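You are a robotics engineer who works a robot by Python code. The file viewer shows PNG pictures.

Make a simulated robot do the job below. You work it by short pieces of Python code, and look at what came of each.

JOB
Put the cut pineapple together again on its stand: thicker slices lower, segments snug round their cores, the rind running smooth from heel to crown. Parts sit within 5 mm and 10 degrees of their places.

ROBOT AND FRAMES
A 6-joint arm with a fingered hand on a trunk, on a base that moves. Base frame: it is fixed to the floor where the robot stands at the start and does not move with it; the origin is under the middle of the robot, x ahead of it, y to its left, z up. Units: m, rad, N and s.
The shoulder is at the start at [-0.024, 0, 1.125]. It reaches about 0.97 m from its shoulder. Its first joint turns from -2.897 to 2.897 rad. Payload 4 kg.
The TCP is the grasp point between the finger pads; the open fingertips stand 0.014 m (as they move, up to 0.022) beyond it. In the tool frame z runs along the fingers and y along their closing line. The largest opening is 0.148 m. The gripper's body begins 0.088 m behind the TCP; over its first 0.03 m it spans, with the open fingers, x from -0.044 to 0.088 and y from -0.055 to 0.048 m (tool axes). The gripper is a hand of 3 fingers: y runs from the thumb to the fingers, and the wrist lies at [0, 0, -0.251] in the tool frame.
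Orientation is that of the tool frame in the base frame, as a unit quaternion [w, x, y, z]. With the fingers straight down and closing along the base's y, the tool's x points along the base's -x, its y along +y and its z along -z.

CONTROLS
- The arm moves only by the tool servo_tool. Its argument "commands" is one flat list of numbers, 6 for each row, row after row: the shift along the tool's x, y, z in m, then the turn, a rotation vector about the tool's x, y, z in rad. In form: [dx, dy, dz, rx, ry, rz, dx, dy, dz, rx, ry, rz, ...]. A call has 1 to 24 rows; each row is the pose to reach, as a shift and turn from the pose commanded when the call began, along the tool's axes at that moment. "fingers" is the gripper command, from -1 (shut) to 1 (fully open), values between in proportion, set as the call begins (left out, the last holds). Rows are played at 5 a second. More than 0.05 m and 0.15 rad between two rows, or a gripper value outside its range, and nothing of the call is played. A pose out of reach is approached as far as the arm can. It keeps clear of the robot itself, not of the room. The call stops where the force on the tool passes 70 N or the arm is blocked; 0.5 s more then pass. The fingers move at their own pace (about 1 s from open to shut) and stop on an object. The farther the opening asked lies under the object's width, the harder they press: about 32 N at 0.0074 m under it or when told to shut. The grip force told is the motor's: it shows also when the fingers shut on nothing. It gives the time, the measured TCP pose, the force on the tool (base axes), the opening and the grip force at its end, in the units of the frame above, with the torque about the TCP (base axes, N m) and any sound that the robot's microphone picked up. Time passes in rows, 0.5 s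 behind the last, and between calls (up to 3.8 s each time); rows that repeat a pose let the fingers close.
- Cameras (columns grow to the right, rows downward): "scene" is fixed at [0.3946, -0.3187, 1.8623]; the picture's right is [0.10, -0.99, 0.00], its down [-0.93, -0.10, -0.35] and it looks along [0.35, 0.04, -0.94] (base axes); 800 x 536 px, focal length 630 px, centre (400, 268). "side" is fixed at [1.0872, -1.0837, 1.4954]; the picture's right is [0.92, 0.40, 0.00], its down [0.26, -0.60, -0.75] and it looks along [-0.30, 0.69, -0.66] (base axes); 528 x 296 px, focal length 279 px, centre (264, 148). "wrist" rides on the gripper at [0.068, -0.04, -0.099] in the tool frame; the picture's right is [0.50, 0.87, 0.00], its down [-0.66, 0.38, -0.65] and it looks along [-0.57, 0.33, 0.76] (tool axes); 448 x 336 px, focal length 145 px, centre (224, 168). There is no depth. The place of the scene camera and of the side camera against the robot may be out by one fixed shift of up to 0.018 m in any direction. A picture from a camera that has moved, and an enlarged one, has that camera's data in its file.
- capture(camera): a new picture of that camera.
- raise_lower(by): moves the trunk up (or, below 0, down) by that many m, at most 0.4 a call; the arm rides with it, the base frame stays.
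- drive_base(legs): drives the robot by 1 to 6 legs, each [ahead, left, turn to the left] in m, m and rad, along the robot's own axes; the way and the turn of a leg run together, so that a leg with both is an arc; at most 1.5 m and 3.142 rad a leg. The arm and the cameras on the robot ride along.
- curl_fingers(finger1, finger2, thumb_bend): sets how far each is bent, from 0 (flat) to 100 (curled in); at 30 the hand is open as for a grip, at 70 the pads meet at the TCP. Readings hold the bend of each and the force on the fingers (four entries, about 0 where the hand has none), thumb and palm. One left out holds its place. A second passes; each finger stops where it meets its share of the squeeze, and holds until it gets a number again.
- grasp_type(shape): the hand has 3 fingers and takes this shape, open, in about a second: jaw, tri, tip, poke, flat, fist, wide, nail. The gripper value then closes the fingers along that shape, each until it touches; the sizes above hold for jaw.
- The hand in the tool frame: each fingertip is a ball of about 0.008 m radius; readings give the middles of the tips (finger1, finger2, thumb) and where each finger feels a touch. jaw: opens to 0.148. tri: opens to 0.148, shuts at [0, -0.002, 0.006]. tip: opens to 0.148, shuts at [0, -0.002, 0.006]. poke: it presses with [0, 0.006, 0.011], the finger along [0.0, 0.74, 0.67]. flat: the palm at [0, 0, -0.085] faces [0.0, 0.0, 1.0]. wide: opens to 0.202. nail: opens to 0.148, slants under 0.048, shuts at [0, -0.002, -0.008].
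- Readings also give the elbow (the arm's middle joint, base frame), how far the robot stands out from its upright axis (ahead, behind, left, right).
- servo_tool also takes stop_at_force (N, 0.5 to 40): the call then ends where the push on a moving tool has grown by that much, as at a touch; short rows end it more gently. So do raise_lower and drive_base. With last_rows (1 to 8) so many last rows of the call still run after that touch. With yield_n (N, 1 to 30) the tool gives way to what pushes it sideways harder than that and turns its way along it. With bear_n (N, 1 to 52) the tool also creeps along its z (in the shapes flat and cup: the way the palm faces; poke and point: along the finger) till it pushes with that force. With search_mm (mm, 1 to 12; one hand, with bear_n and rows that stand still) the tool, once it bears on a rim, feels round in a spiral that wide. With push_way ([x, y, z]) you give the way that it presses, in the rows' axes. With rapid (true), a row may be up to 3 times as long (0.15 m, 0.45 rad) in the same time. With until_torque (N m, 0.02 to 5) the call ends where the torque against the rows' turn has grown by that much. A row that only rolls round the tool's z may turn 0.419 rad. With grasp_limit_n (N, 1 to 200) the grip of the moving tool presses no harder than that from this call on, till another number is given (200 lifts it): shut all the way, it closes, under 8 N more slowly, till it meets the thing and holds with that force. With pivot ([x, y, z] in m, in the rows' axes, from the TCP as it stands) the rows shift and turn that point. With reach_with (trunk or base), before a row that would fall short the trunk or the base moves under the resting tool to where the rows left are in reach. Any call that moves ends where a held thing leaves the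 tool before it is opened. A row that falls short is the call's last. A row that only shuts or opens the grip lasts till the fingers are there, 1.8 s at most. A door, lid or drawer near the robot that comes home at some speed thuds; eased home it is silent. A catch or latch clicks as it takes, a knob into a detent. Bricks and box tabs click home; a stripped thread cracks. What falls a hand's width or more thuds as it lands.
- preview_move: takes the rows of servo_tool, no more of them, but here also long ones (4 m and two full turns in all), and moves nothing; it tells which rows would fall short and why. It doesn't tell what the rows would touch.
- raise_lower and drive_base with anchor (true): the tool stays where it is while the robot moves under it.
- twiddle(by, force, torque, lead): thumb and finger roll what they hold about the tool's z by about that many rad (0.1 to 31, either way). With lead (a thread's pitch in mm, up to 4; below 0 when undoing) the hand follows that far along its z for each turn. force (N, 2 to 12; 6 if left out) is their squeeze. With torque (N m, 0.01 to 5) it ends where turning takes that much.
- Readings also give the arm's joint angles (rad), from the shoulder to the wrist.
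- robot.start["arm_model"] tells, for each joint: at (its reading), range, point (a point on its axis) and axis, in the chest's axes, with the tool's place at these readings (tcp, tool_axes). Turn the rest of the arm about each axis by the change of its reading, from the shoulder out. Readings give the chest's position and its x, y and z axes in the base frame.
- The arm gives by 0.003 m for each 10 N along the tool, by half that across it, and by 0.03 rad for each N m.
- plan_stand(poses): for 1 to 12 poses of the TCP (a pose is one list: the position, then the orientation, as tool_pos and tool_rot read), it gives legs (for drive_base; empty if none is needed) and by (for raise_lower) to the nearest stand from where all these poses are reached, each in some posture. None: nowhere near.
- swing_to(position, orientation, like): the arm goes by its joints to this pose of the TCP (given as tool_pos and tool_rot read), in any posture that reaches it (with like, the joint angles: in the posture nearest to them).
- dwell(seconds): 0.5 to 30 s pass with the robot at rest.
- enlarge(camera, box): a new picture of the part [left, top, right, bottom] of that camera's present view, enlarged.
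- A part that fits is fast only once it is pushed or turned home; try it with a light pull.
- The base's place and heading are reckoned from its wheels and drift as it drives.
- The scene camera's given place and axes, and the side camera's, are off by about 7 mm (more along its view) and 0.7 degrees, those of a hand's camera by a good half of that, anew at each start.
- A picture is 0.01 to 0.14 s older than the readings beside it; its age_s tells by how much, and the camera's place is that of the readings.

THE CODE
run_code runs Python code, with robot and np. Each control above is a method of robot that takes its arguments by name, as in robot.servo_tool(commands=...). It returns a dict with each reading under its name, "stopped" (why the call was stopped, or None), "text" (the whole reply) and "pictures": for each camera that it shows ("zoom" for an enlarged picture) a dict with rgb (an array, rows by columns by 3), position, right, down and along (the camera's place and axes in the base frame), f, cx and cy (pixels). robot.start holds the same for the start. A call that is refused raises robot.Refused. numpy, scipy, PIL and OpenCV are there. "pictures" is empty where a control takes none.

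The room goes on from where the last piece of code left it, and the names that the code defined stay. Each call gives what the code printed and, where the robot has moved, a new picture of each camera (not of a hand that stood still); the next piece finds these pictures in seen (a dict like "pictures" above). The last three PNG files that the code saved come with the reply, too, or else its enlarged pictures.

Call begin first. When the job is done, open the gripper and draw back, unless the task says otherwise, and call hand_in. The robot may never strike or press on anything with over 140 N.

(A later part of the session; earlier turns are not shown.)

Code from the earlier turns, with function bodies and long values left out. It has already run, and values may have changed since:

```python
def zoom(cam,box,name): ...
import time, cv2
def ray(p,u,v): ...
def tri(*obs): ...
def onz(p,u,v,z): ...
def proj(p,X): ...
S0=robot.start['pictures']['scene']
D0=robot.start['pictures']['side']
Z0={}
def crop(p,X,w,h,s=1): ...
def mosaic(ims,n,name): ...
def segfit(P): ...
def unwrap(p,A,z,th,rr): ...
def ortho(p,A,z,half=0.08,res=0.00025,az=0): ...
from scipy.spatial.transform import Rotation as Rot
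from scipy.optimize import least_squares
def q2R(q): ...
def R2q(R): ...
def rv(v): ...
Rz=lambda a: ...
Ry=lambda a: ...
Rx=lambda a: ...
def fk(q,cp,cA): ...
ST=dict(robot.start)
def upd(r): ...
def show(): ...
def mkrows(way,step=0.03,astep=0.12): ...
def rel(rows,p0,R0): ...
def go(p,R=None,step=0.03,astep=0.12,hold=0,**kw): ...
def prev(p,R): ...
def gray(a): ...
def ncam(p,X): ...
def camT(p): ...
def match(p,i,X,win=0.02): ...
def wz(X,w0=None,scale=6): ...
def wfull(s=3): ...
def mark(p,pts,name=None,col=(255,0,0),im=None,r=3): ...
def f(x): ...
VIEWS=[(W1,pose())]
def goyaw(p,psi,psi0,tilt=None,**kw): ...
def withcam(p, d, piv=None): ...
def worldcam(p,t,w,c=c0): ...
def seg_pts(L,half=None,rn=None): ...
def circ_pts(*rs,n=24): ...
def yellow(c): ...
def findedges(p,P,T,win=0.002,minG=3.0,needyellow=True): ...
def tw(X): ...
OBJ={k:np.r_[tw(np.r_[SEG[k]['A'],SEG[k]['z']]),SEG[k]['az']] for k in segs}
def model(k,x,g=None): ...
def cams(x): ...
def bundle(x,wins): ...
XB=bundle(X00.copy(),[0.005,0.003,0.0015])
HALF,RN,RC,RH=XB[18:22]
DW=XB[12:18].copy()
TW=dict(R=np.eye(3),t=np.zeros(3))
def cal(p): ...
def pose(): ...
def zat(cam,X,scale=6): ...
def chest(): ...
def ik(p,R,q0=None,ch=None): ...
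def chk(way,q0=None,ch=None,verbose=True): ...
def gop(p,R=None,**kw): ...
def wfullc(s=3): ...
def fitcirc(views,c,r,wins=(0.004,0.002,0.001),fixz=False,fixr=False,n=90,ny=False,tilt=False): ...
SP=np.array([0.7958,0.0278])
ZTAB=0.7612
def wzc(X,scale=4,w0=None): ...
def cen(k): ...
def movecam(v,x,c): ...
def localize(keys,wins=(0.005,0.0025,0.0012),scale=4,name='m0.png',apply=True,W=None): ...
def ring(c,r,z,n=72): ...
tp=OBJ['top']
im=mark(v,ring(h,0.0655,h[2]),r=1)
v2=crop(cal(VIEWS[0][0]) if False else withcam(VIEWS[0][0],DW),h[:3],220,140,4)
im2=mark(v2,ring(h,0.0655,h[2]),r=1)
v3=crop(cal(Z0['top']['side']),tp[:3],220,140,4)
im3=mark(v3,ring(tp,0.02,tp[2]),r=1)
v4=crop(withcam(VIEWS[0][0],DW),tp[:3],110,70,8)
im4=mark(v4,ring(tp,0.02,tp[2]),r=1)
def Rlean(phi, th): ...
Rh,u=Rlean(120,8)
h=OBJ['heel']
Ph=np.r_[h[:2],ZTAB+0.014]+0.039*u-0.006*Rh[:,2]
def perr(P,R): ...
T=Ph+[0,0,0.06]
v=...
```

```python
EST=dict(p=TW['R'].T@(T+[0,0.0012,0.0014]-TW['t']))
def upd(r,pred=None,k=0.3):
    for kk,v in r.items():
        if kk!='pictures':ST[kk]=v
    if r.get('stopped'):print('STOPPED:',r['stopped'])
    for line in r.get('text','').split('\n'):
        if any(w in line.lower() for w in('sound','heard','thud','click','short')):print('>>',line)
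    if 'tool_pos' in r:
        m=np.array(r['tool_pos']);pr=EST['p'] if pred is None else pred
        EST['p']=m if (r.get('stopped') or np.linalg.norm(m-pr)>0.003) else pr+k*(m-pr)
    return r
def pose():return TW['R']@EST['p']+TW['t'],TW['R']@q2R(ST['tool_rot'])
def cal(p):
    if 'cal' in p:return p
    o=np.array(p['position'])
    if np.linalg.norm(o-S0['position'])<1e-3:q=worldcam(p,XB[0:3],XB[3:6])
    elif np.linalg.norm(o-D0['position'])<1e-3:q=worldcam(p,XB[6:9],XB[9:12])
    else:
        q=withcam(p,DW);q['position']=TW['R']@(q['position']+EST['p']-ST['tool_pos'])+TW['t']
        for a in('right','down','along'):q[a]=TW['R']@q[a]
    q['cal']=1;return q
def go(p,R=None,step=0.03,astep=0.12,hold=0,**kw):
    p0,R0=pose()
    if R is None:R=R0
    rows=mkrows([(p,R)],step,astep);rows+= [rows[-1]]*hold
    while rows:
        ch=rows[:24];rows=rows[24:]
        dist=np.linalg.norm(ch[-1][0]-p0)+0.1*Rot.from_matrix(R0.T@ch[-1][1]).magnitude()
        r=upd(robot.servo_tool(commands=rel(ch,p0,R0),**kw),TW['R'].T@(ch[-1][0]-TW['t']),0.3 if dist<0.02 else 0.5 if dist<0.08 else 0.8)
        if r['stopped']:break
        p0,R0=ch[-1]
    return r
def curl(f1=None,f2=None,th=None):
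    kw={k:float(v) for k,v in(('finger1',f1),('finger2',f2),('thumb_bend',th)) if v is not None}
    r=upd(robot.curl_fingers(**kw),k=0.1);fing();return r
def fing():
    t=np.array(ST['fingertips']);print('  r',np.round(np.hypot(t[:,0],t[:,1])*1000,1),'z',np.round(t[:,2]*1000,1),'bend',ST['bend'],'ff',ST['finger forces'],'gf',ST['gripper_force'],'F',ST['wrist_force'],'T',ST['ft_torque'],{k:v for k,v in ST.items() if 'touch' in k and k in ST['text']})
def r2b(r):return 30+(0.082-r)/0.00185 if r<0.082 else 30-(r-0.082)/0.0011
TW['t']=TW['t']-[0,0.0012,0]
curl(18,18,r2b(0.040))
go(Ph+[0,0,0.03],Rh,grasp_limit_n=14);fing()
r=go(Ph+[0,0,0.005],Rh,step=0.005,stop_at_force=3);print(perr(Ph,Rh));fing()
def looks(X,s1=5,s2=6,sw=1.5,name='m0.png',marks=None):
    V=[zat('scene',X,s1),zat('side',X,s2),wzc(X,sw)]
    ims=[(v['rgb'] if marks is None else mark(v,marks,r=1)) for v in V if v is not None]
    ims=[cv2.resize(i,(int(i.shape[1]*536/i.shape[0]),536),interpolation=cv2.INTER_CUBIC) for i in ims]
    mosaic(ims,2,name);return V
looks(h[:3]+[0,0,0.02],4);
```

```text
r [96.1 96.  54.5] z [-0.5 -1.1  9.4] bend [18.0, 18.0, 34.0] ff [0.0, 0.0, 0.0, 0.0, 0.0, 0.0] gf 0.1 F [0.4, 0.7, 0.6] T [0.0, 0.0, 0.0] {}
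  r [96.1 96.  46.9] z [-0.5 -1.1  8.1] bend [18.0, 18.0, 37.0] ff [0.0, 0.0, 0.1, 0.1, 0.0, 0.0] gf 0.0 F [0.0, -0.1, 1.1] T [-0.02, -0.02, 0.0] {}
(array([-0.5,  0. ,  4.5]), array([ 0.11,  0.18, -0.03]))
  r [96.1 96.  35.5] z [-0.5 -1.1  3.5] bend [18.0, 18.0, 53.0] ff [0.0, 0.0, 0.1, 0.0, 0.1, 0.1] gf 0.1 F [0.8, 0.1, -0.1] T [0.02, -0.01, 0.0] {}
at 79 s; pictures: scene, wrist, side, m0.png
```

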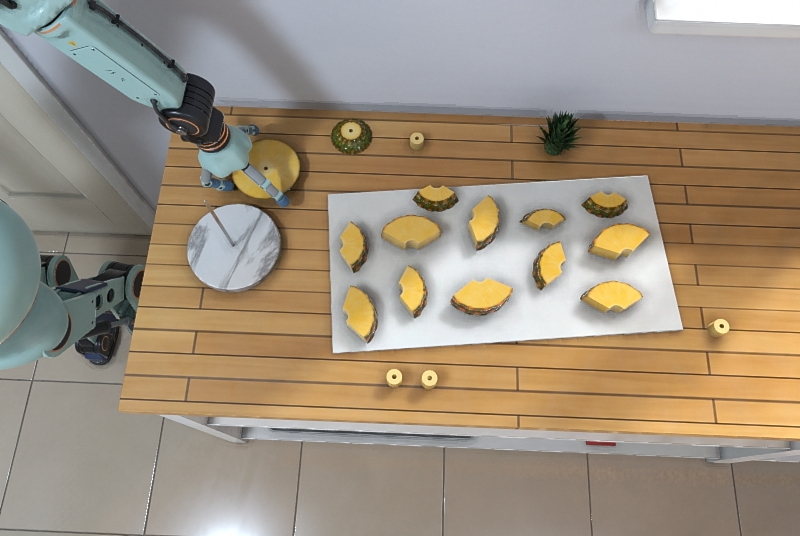

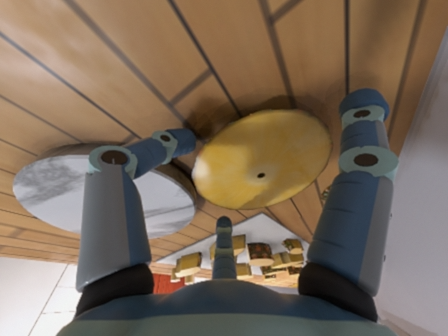

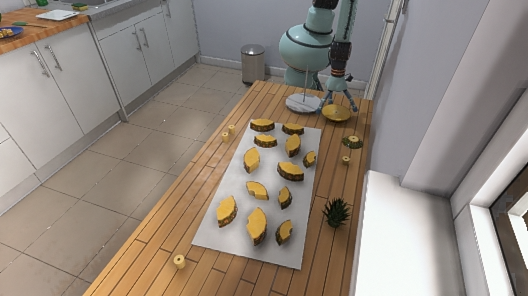

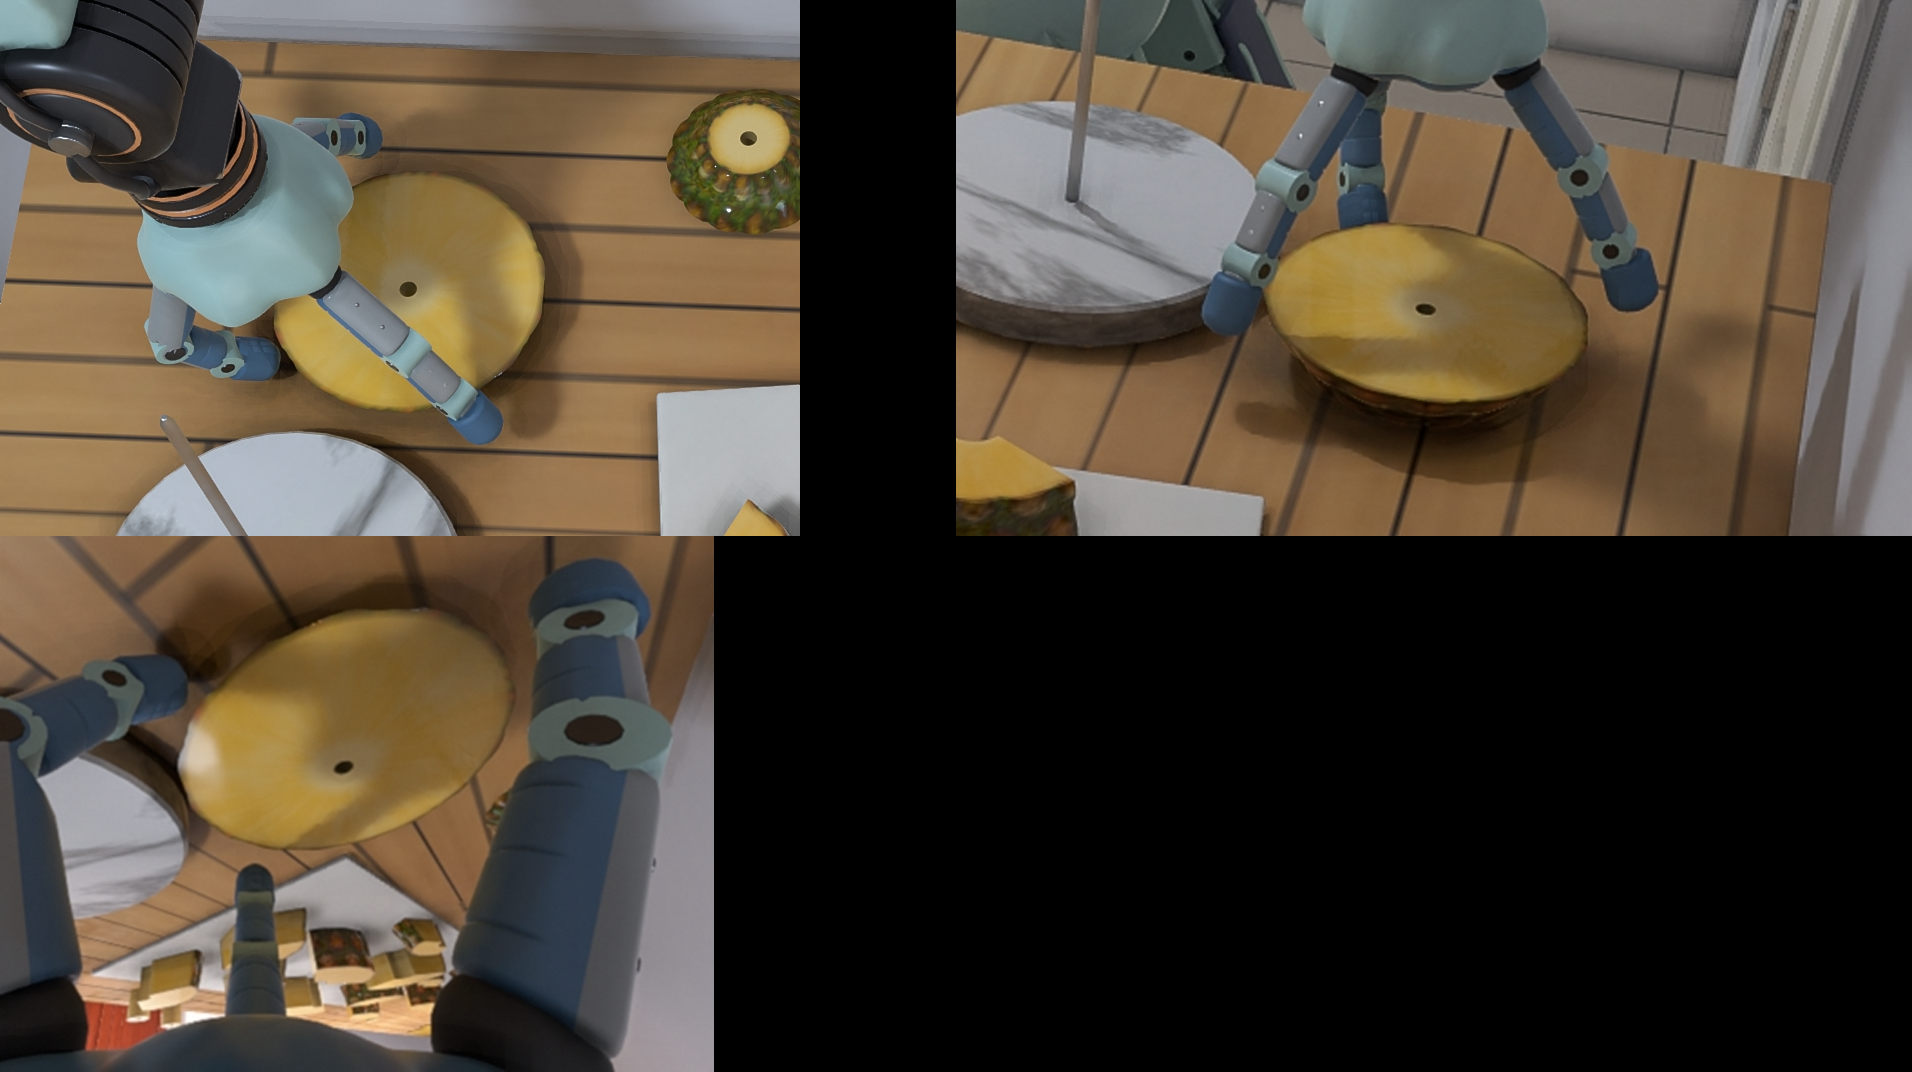

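```python
curl(25,25,None)
curl(None,None,55)
r=upd(robot.dwell(seconds=1.0),k=0);fing();print(r['text'])
```

```text
r [88.1 87.5 36.8] z [2.6 3.4 4. ] bend [25.0, 25.0, 52.0] ff [0.1, 0.0, 0.0, 0.0, 0.1, 0.0] gf 0.0 F [1.0, -0.9, 0.1] T [0.01, -0.01, 0.01] {}
  r [88.1 87.5 31.6] z [2.6 3.4 4.1] bend [25.0, 25.0, 55.0] ff [0.0, 0.1, 0.0, 0.1, 0.0, 0.0] gf 0.0 F [-0.2, -0.4, 0.4] T [0.03, 0.01, 0.02] {}
  r [88.1 87.5 31.6] z [2.6 3.4 4.1] bend [25.0, 25.0, 55.0] ff [0.0, 0.1, 0.0, 0.1, 0.0, 0.0] gf 0.1 F [0.0, 0.1, 0.0] T [-0.05, 0.02, 0.0] {}
time_s: 82.2
tool_pos: [0.9366, 0.0343, 0.7853]
tool_rot: [0.066, 0.963, 0.261, 0.017]
wrist_force: [0.0, 0.1, 0.0]
mean force: [0.2, 0.2, 0.0]
ft_torque: [-0.05, 0.02, 0.0]
width: 0.0924
gripper_force: 0.1
shape: fingers
bend: [25.0, 25.0, 55.0]
finger forces: [0.0, 0.1, 0.0, 0.1, 0.0, 0.0]
fingertips: [[0.0762, 0.0443, 0.0026], [-0.0757, 0.0438, 0.0034], [0.0001, -0.0316, 0.0041]]
joint angles: [1.148, 0.82, 0.0, 1.854, 0.457, 0.305, -0.525]
elbow: [0.8807, 0.2373, 1.3326]
trunk travel left (down, up): [-0.274, 0.043]
robot x, y, heading: [0.7505, 0.5091, 0.001]
stands out: [0.281, 0.279, 0.358, 0.565]
chest position: [0.6994, 0.5094, 1.1289]
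chest axes: [[0.9911, 0.0018, -0.1334], [-0.0018, 1.0, 0.0], [0.1334, 0.0002, 0.9911]]
at 82 s; pictures: scene, wrist, side
```

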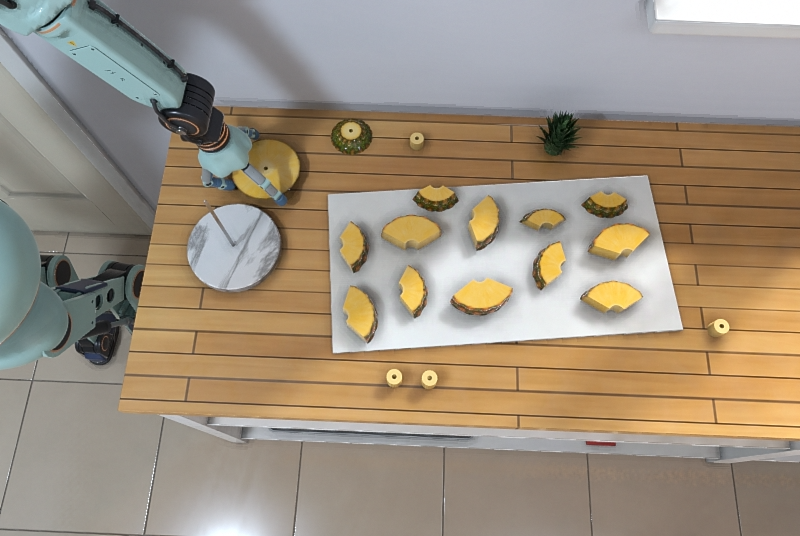

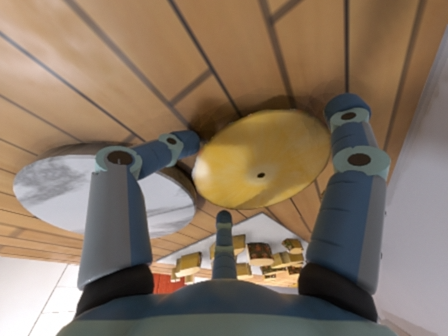

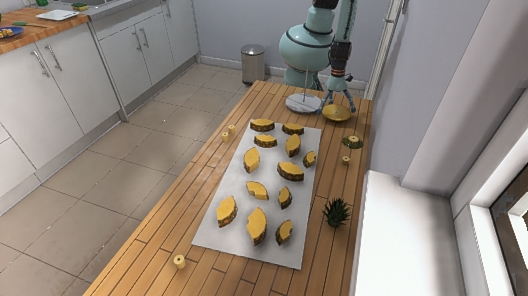

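```python
r=go(Ph-[0,0,0.0015],Rh,step=0.002,stop_at_force=3);print(perr(Ph,Rh));fing()
def tipsw():
    p,R=pose();return p+np.array(ST['fingertips'])@R.T
print(tipsw()-[h[0],h[1],ZTAB])
curl(None,None,57)
curl(28,28,None)
curl(30,30,None)
print(ST['text'])
print(tipsw()-[h[0],h[1],ZTAB])
looks(h[:3]+[0,0,0.0],5);
```

```text
(array([ 0.2, -0.2, -1.1]), array([ 0.11,  0.18, -0.03]))
  r [88.1 87.5 31.6] z [2.6 3.4 4.1] bend [25.0, 25.0, 55.0] ff [0.0, 0.0, 0.0, 0.0, 0.1, 0.0] gf 0.0 F [-1.0, 0.4, -1.0] T [0.01, 0.0, 0.03] {}
[[ 0.0684  0.0341  0.0221]
 [-0.0634 -0.0415  0.0215]
 [-0.035   0.061   0.0105]]
  r [88.1 87.5 30. ] z [2.6 3.4 4. ] bend [25.0, 25.0, 56.0] ff [0.0, 0.0, 0.1, 0.0, 0.1, 0.1] gf 0.1 F [0.5, 0.8, -0.4] T [0.01, -0.03, 0.02] {}
  r [84.1 84.4 30.7] z [5.5 5.1 5.7] bend [28.0, 28.0, 56.0] ff [0.7, 1.6, 0.0, 0.0, 0.1, 0.0] gf 0.7 F [-0.5, -1.5, 1.1] T [-0.04, 0.02, -0.04] {'touch': [[0.0661, 0.0399, 0.0], [-0.0651, 0.0428, 0.0015], None]}
  r [81.1 81.5 30.7] z [6.6 4.5 5.7] bend [31.0, 30.0, 56.0] ff [4.5, 3.8, 0.0, 0.1, 0.1, 0.0] gf 4.4 F [0.5, 0.0, 1.2] T [-0.02, -0.03, -0.02] {'touch': [[0.0632, 0.039, 0.0014], [-0.0654, 0.0402, 0.0014], None]}
time_s: 86.2
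tool_pos: [0.9385, 0.0331, 0.7819]
tool_rot: [0.068, 0.963, 0.261, 0.021]
wrist_force: [0.5, 0.0, 1.2]
mean force: [0.48, -0.29, 1.19]
ft_torque: [-0.02, -0.03, -0.02]
width: 0.0849
gripper_force: 4.4
shape: fingers
bend: [31.0, 30.0, 56.0]
finger forces: [4.5, 3.8, 0.0, 0.1, 0.1, 0.0]
fingertips: [[0.0703, 0.0405, 0.0066], [-0.0717, 0.0388, 0.0045], [-0.0008, -0.0307, 0.0057]]
touch: [[0.0632, 0.039, 0.0014], [-0.0654, 0.0402, 0.0014], -]
joint angles: [1.148, 0.831, 0.0, 1.848, 0.499, 0.298, -0.564]
elbow: [0.8823, 0.2319, 1.3327]
trunk travel left (down, up): [-0.274, 0.043]
robot x, y, heading: [0.7506, 0.5091, 0.001]
stands out: [0.275, 0.279, 0.358, 0.56]
chest position: [0.6994, 0.5095, 1.1289]
chest axes: [[0.9911, 0.0018, -0.1334], [-0.0018, 1.0, 0.0], [0.1334, 0.0003, 0.9911]]
[[ 0.0618  0.0338  0.0187]
 [-0.0621 -0.0355  0.0199]
 [-0.035   0.0594  0.0092]]
at 86 s; pictures: scene, wrist, side, m0.png
```

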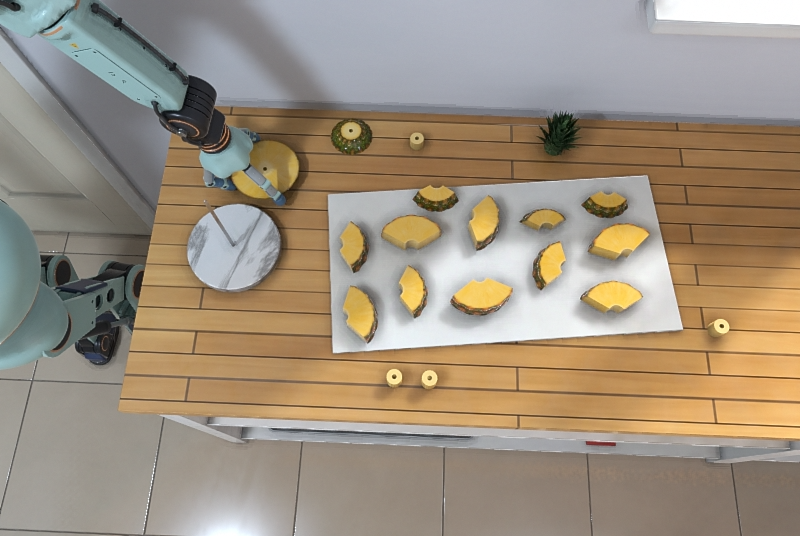

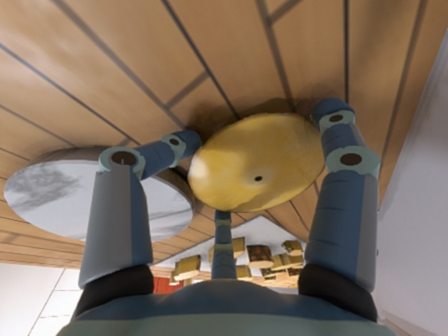

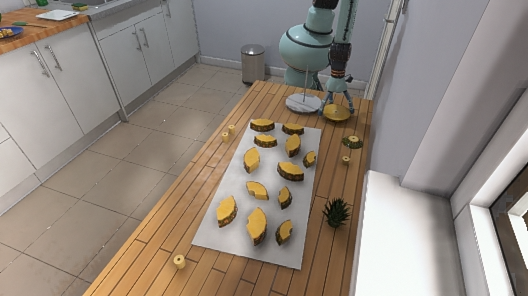

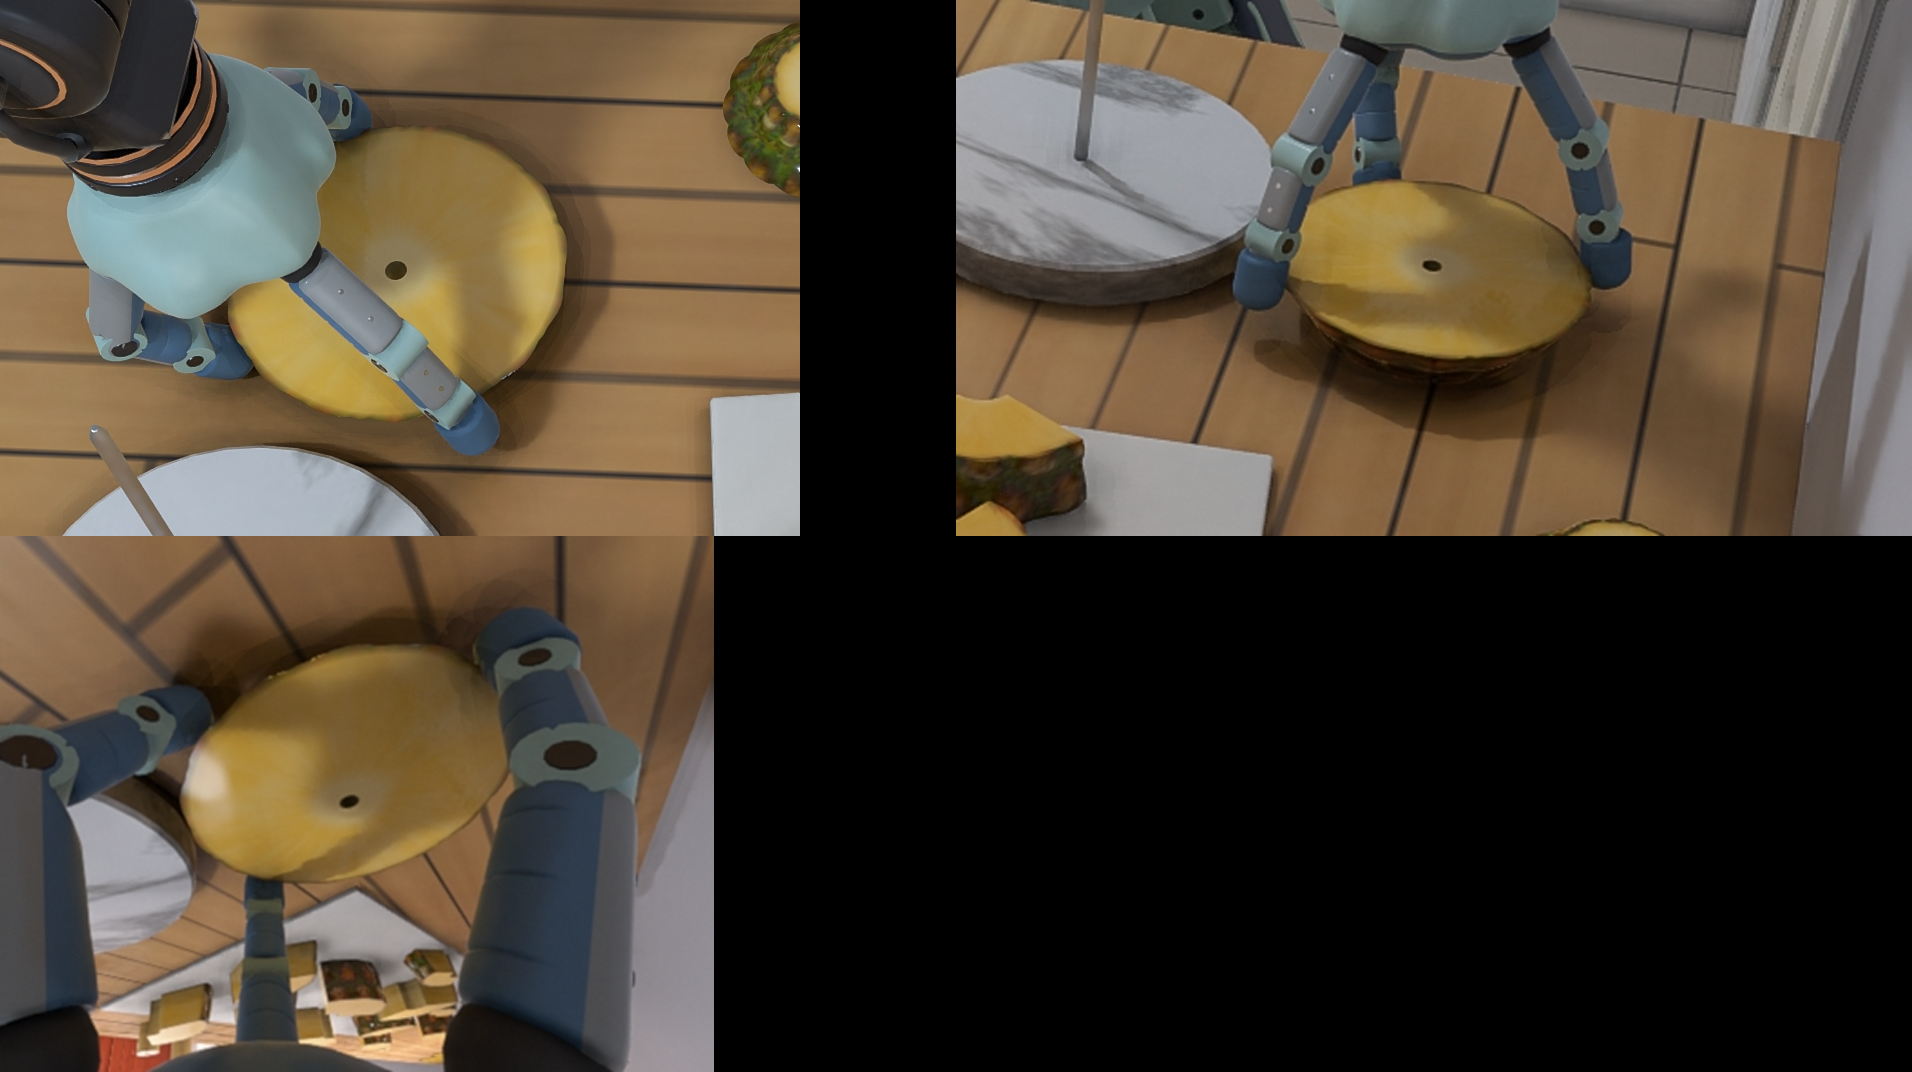

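```python
curl(33,33,None)
for b in (58,59.5,61,62):
    curl(None,None,b)
    if ST['finger forces'][4]>0.3:break
print(tipsw()-[h[0],h[1],ZTAB])
def heelfit(c):
    V=[zat('scene',c,6),zat('side',c,6)]
    x,n_,e_=fitcirc(V+[wzc(c,6)],c,RH,wins=(0.004,0.002,0.001),fixr=True,n=36)
    y,n2,e2=fitcirc(V+[wzc(c,1.5)],x[:3],0.0638,wins=(0.004,0.002),n=120,ny=True,tilt=True)
    print('hole',x[:3],n_,round(e_,2),'rim',y[:4],'tilt deg',np.degrees(y[4:]),n2,round(e2,2))
    return x[:3],y
c,y=heelfit(h[:3])
```

```text
r [77.8 75.7 30.7] z [5.2 6.3 5.7] bend [33.0, 34.0, 56.0] ff [5.1, 5.5, 0.0, 0.0, 0.0, 0.0] gf 5.2 F [-1.2, 0.5, 0.8] T [-0.05, -0.05, -0.01] {'touch': [[0.0611, 0.0388, 0.0006], [-0.066, 0.0338, -0.0001], None]}
  r [77.2 78.8 30.9] z [5.7 5.4 6. ] bend [32.0, 32.0, 57.0] ff [4.5, 4.2, 0.1, 0.0, 0.1, 0.1] gf 4.5 F [0.7, -1.3, 0.3] T [-0.08, 0.08, 0.01] {'touch': [[0.0611, 0.0388, 0.0009], [-0.0657, 0.0383, 0.0003], None]}
  r [79.3 79.  26.6] z [5.9 5.2 5.8] bend [32.0, 32.0, 60.0] ff [2.3, 1.6, 0.0, 0.0, 0.3, 0.0] gf 2.0 F [1.2, -0.4, 0.2] T [-0.03, 0.01, 0.08] {'touch': [[0.0623, 0.039, -0.0001], [-0.0641, 0.0388, -0.0001], [-0.0011, -0.0208, 0.0014]]}
  r [80.9 76.7 19.3] z [4.9 4.9 3.9] bend [31.0, 32.0, 62.0] ff [6.2, 4.2, 0.1, 0.0, 6.0, 0.1] gf 8.4 F [0.0, 0.1, -0.4] T [-0.01, -0.03, -0.04] {'touch': [[0.0665, 0.0355, 0.0003], [-0.0602, 0.0439, -0.0005], [-0.0003, -0.0153, 0.0029]]}
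[[ 0.0614  0.0387  0.0199]
 [-0.0521 -0.0356  0.0203]
 [-0.0288  0.0501  0.0127]]
hole [ 0.9596 -0.0043  0.7867] [36, 36, 36] 0.42 rim [ 0.9598 -0.0042  0.7866  0.0633] tilt deg [0.2623 0.6544] [69, 78, 82] 0.75
at 91 s; pictures: scene, wrist, side, 355_zoom.png, 357_zoom.png, 359_zoom.png
```

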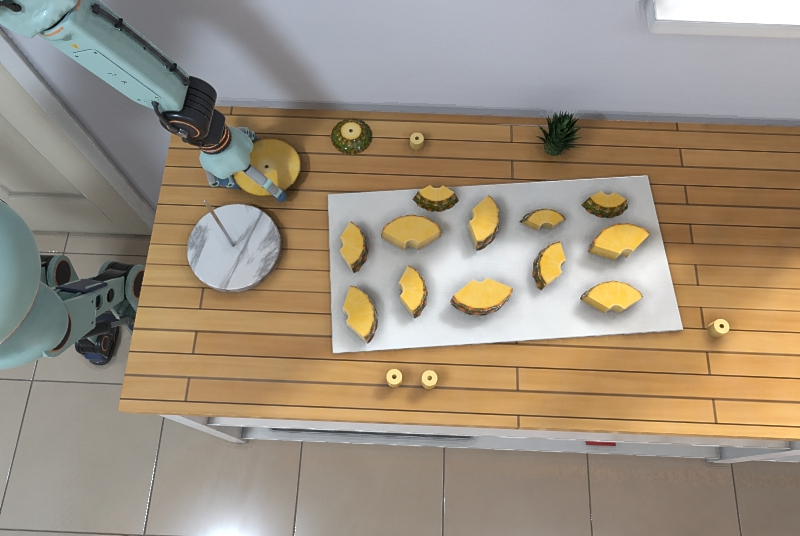

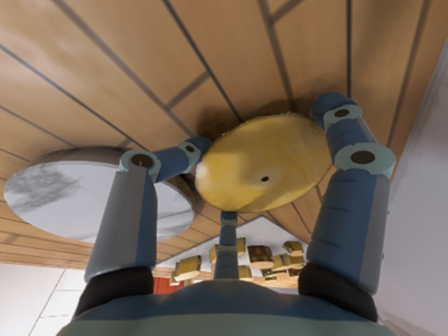

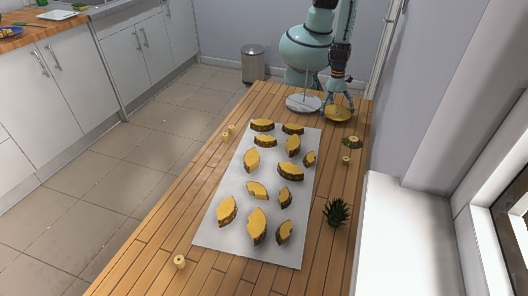

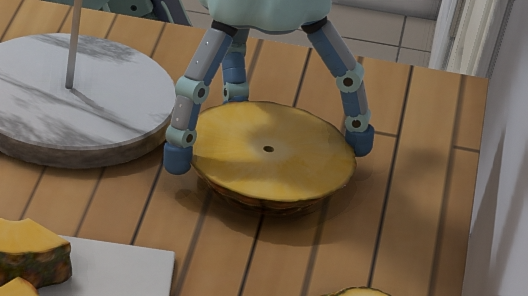

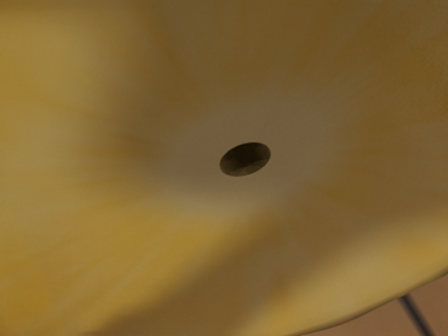

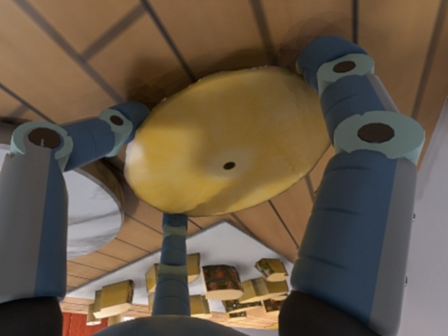

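```python
p,R=pose();inh=R.T@(c-p);print('in hand',inh)
go(p+[0,0,0.008],R,step=0.002,hold=3);fing()
p,R=pose();c,y=heelfit(p+R@inh);print('in hand',R.T@(c-p))
upd(robot.dwell(seconds=3),k=0);fing()
p,R=pose();c,y=heelfit(c);print('in hand',R.T@(c-p),ST['mean force'])
looks(c,5);
```

```text
in hand [ 0.0028  0.0418 -0.0003]
  r [80.5 76.8 17.8] z [4.1 5.2 3.5] bend [31.0, 33.0, 63.0] ff [5.9, 4.4, 0.1, 0.0, 4.8, 0.0] gf 7.9 F [-0.5, 0.8, -2.3] T [0.07, 0.06, 0.02] {'touch': [[0.0662, 0.0352, 0.0001], [-0.0591, 0.0437, 0.0], [0.0002, -0.0126, 0.0013]]}
hole [ 0.9596 -0.0064  0.7942] [36, 36, 36] 1.1 rim [ 0.9606 -0.0072  0.7931  0.0631] tilt deg [3.5403 3.4078] [77, 87, 78] 0.72
in hand [0.0014 0.0433 0.0001]
  r [80.5 76.8 17.8] z [4.1 5.2 3.5] bend [31.0, 33.0, 63.0] ff [6.0, 4.4, 0.1, 0.1, 4.9, 0.0] gf 8.0 F [-0.8, -0.5, -2.0] T [0.09, 0.07, 0.03] {'touch': [[0.0661, 0.0347, -0.0005], [-0.0592, 0.0437, 0.0], [0.0001, -0.0124, 0.0005]]}
hole [ 0.9598 -0.0065  0.7943] [36, 36, 36] 0.93 rim [ 0.9607 -0.0072  0.793   0.0632] tilt deg [3.5337 3.4804] [76, 84, 77] 0.81
in hand [ 0.0015  0.0435 -0.    ] [0.04, 0.04, -2.47]
at 95 s; pictures: scene, wrist, side, m0.png
```

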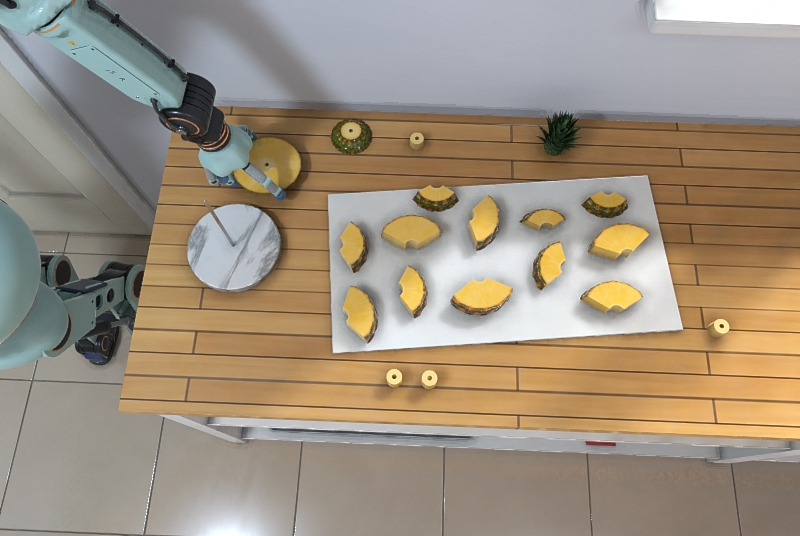

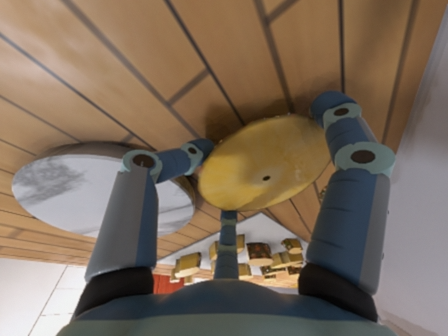

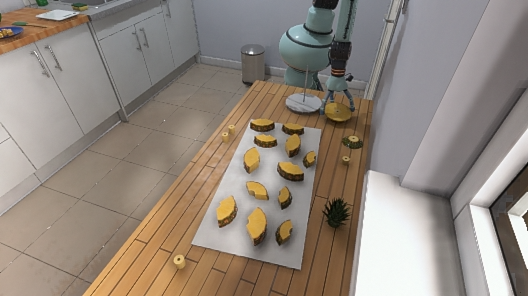

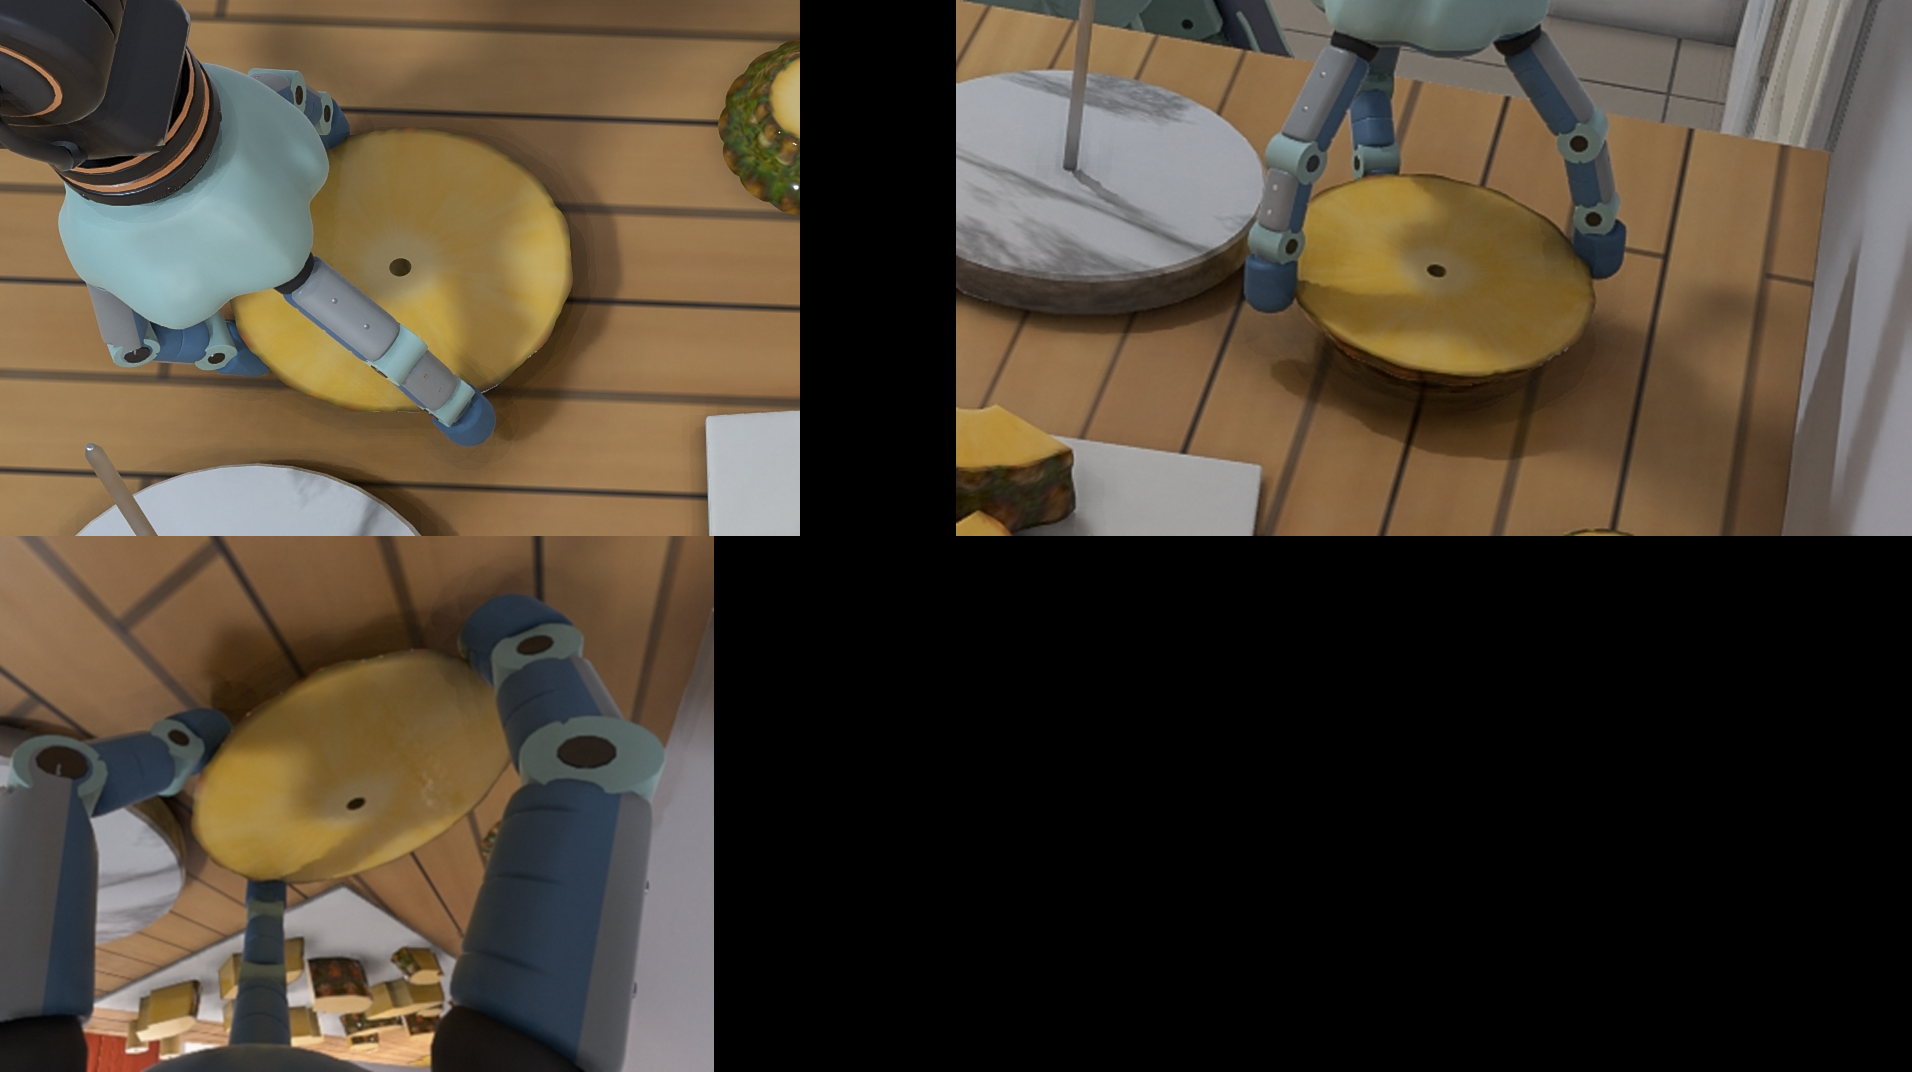

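```python
def level(c,y,dz=0):
    p,R=pose();Q=rv([-y[4],-y[5],0]);return c+Q@(p-c)+[0,0,dz],Q@R
p,R=pose();inh=R.T@(c-p)
go(p+[0,0,0.006],R,step=0.003)
p,R=pose();c=p+R@inh
go(*level(c,y),step=0.003,astep=0.015,hold=2);fing()
p,R=pose();c,y=heelfit(p+R@inh);inh=R.T@(c-p);print('in hand',inh)
def spikefit(V,xy,z0,z1=0.952,wins=(0.003,0.0012),name=None):
    x=np.r_[xy,0.003]
    def M(v,x):
        zz=np.linspace(z0,z1,25);d=np.r_[x[:2]-v['position'][:2],0];d/=np.linalg.norm(d);n=np.array([-d[1],d[0],0])
        P=np.vstack([np.c_[np.full(25,x[0]),np.full(25,x[1]),zz]+s*x[2]*n for s in(-1,1)]);return P,np.tile([0,0,1.],(50,1))
    for win in wins:
        E=[findedges(v,*M(v,x),win=win,minG=2,needyellow=False) for v in V]
        f=lambda x:np.concatenate([((proj(v,M(v,x)[0][i])-uv)*nn).sum(1) for v,(i,uv,nn) in zip(V,E)]+[[(x[2]-0.003)*1e4]])
        s=least_squares(f,x,loss='cauchy',f_scale=0.8,x_scale=[1e-3]*3);x=s.x
    print('spike',x,[len(e[0]) for e in E],'med %.2f'%np.median(abs(s.fun)))
    if name:mosaic([mark(v,M(v,x)[0],r=0.7) for v in V],2,name)
    return x[:2]
V=[zat('scene',np.r_[SP,0.88]),zat('side',np.r_[SP,0.88])]
s1=spikefit(V,SP,0.79,name='m0.png');s2=spikefit(V,SP,0.90);s3=spikefit(V,SP,0.785,0.84)
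```

```text
r [80.5 76.8 17.8] z [4.1 5.2 3.5] bend [31.0, 33.0, 63.0] ff [5.8, 4.5, 0.0, 0.1, 4.8, 0.1] gf 7.6 F [-1.1, 0.3, -1.8] T [0.11, 0.05, -0.02] {'touch': [[0.0665, 0.035, -0.0001], [-0.06, 0.043, -0.0001], [0.0004, -0.012, 0.001]]}
hole [ 0.9609 -0.0058  0.799 ] [36, 36, 36] 0.49 rim [ 0.9606 -0.006   0.7991  0.0632] tilt deg [ 0.5527 -0.1173] [67, 89, 92] 0.69
in hand [0.003  0.0432 0.0011]
spike [0.7959 0.0283 0.003 ] [50, 50] med 0.34
spike [0.7959 0.0286 0.003 ] [50, 50] med 0.20
spike [0.7961 0.028  0.0029] [50, 50] med 0.11
at 98 s; pictures: scene, wrist, side, m0.png
```

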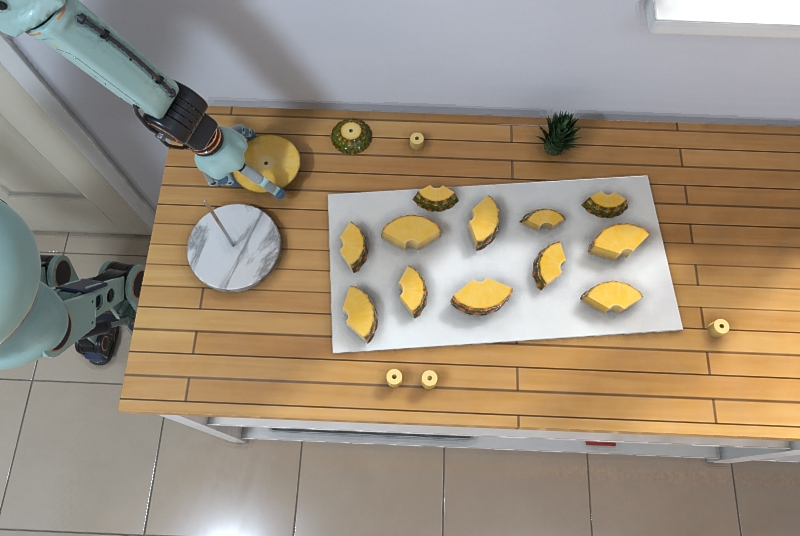

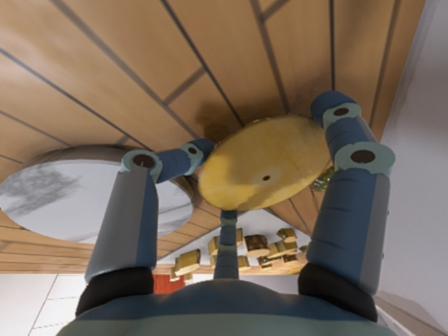

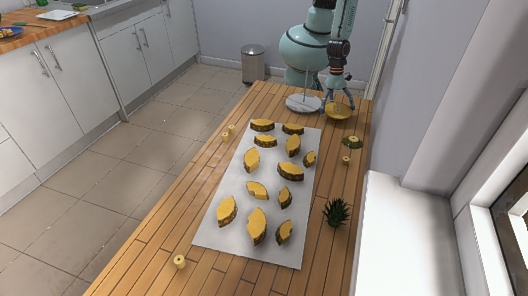

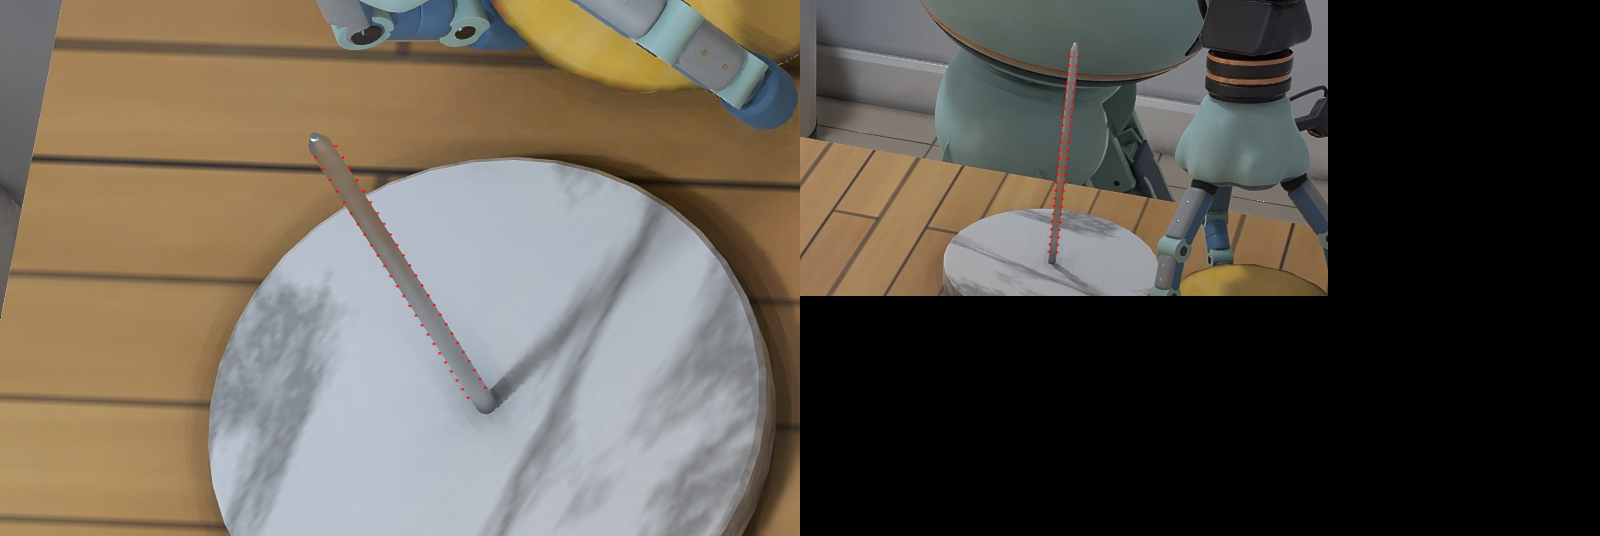

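```python
SP=np.array([0.7959,0.0285])
p,R=pose();R=rv([-y[4]*0.7,-y[5]*0.7,0])@R
for dpsi in (0,-40,-80):
    R2=Rz(dpsi)@R;q=None;out=[]
    for c_,R_ in [(np.r_[c[:2],0.90],R),(np.r_[c[:2],1.0],R2),(np.r_[SP,1.0],R2),(np.r_[SP,0.9],R2),(np.r_[SP,0.807],R2)]:
        q,e=ik(c_-R_@inh,R_,q);print(dpsi,c_,q,round(e,4))
```

```text
0 [ 0.9609 -0.0058  0.9   ] [ 1.1877  0.5692  0.      1.9593  0.4802  0.376  -0.5581] 0.0
0 [ 0.9609 -0.0058  1.    ] [ 1.2147  0.3814  0.      1.9124  0.3184  0.5999 -0.399 ] 0.0
0 [0.7959 0.0285 1.    ] [ 1.58    0.2868  0.      2.1445  0.496   0.5762 -0.9236] 0.0001
0 [0.7959 0.0285 0.9   ] [ 1.5462  0.5078  0.      2.1944  0.8345  0.3486 -1.2669] 0.0
0 [0.7959 0.0285 0.807 ] [ 1.515   0.7493  0.      2.1666  1.5007  0.2503 -1.9303] 0.0
-40 [ 0.9609 -0.0058  0.9   ] [ 1.1877  0.5692  0.      1.9593  0.4802  0.376  -0.5581] 0.0
-40 [ 0.9609 -0.0058  1.    ] [ 1.072   0.3938  0.      1.862  -0.0198  0.6328  0.7003] 0.0
-40 [0.7959 0.0285 1.    ] [1.4103 0.2444 0.     2.175  0.1554 0.4842 0.2185] 0.0
-40 [0.7959 0.0285 0.9   ] [1.3762 0.471  0.     2.2257 0.3121 0.2095 0.0838] 0.0
-40 [0.7959 0.0285 0.807 ] [ 1.3449  0.7181  0.      2.1972  1.922   0.0601 -1.5027] 0.0
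-80 [ 0.9609 -0.0058  0.9   ] [ 1.1877  0.5692  0.      1.9593  0.4802  0.376  -0.5581] 0.0
-80 [ 0.9609 -0.0058  1.    ] [ 0.9972  0.5123  0.      1.6384 -0.1449  0.8768  1.5406] 0.0
-80 [0.7959 0.0285 1.    ] [ 1.2806  0.3194  0.      2.0293 -0.1218  0.651   1.2625] 0.0
-80 [0.7959 0.0285 0.9   ] [ 1.2508  0.5225  0.      2.0777 -0.1997  0.4053  1.379 ] 0.0002
-80 [0.7959 0.0285 0.807 ] [ 1.2238  0.7459  0.      2.0508 -0.3848  0.2195  1.5983] 0.0
at 98 s; pictures: none, as the robot has not moved
```

```python
R2=Rz(-80)@R
go(np.r_[c[:2],0.87]-R@inh,R,step=0.008);fing()
go(np.r_[c[:2],1.005]-R2@inh,R2,step=0.008,astep=0.06);fing()
p,R=pose();c1,y=heelfit(p+R@inh);print('in hand',R.T@(c1-p))
s2=spikefit([zat('scene',np.r_[SP,0.88]),zat('side',np.r_[SP,0.88])],SP,0.88)
if np.linalg.norm(s2-SP)<0.002 and abs(y[4:]).max()<0.05:
    go(np.r_[SP,1.0]-R2@inh,R2,step=0.008);fing()
    p,R=pose();c1,y=heelfit(p+R@inh);print('in hand',R.T@(c1-p))
looks(c1,5);
```

```text
r [80.5 76.8 17.8] z [4.1 5.2 3.5] bend [31.0, 33.0, 63.0] ff [5.8, 4.5, 0.0, 0.0, 4.8, 0.2] gf 7.8 F [-0.4, -0.4, -2.3] T [0.11, 0.06, -0.01] {'touch': [[0.0665, 0.0359, 0.0002], [-0.0591, 0.043, 0.0003], [0.0004, -0.0121, 0.0011]]}
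  r [78.8 76.5 16.7] z [5.  5.1 3.5] bend [32.0, 33.0, 63.0] ff [5.8, 4.6, 0.0, 0.0, 4.1, 0.0] gf 6.6 F [-0.3, 0.7, -2.7] T [0.1, -0.1, 0.04] {'touch': [[0.0659, 0.0347, 0.001], [-0.0591, 0.0427, 0.0004], [-0.0001, -0.011, 0.0011]]}
hole [ 0.959  -0.0051  1.0039] [36, 36, 36] 0.47 rim [ 0.9592 -0.0047  1.0038  0.0641] tilt deg [ 0.8945 -1.5657] [80, 87, 83] 0.74
in hand [0.0011 0.044  0.0033]
spike [0.7959 0.0286 0.003 ] [50, 50] med 0.19
  r [78.8 76.5 16.7] z [5.  5.1 3.5] bend [32.0, 33.0, 63.0] ff [5.8, 4.8, 0.0, 0.0, 3.9, 0.1] gf 7.0 F [-0.3, 1.0, -1.8] T [0.12, -0.08, 0.0] {'touch': [[0.0654, 0.0354, 0.0008], [-0.059, 0.0428, 0.0004], [-0.0005, -0.011, 0.0009]]}
hole [0.7924 0.0273 0.9985] [36, 36, 36] 0.49 rim [0.7925 0.0274 0.9984 0.0642] tilt deg [ 1.1783 -1.9258] [94, 71, 88] 1.13
in hand [0.0027 0.0459 0.003 ]
at 110 s; pictures: scene, wrist, side, m0.png
```

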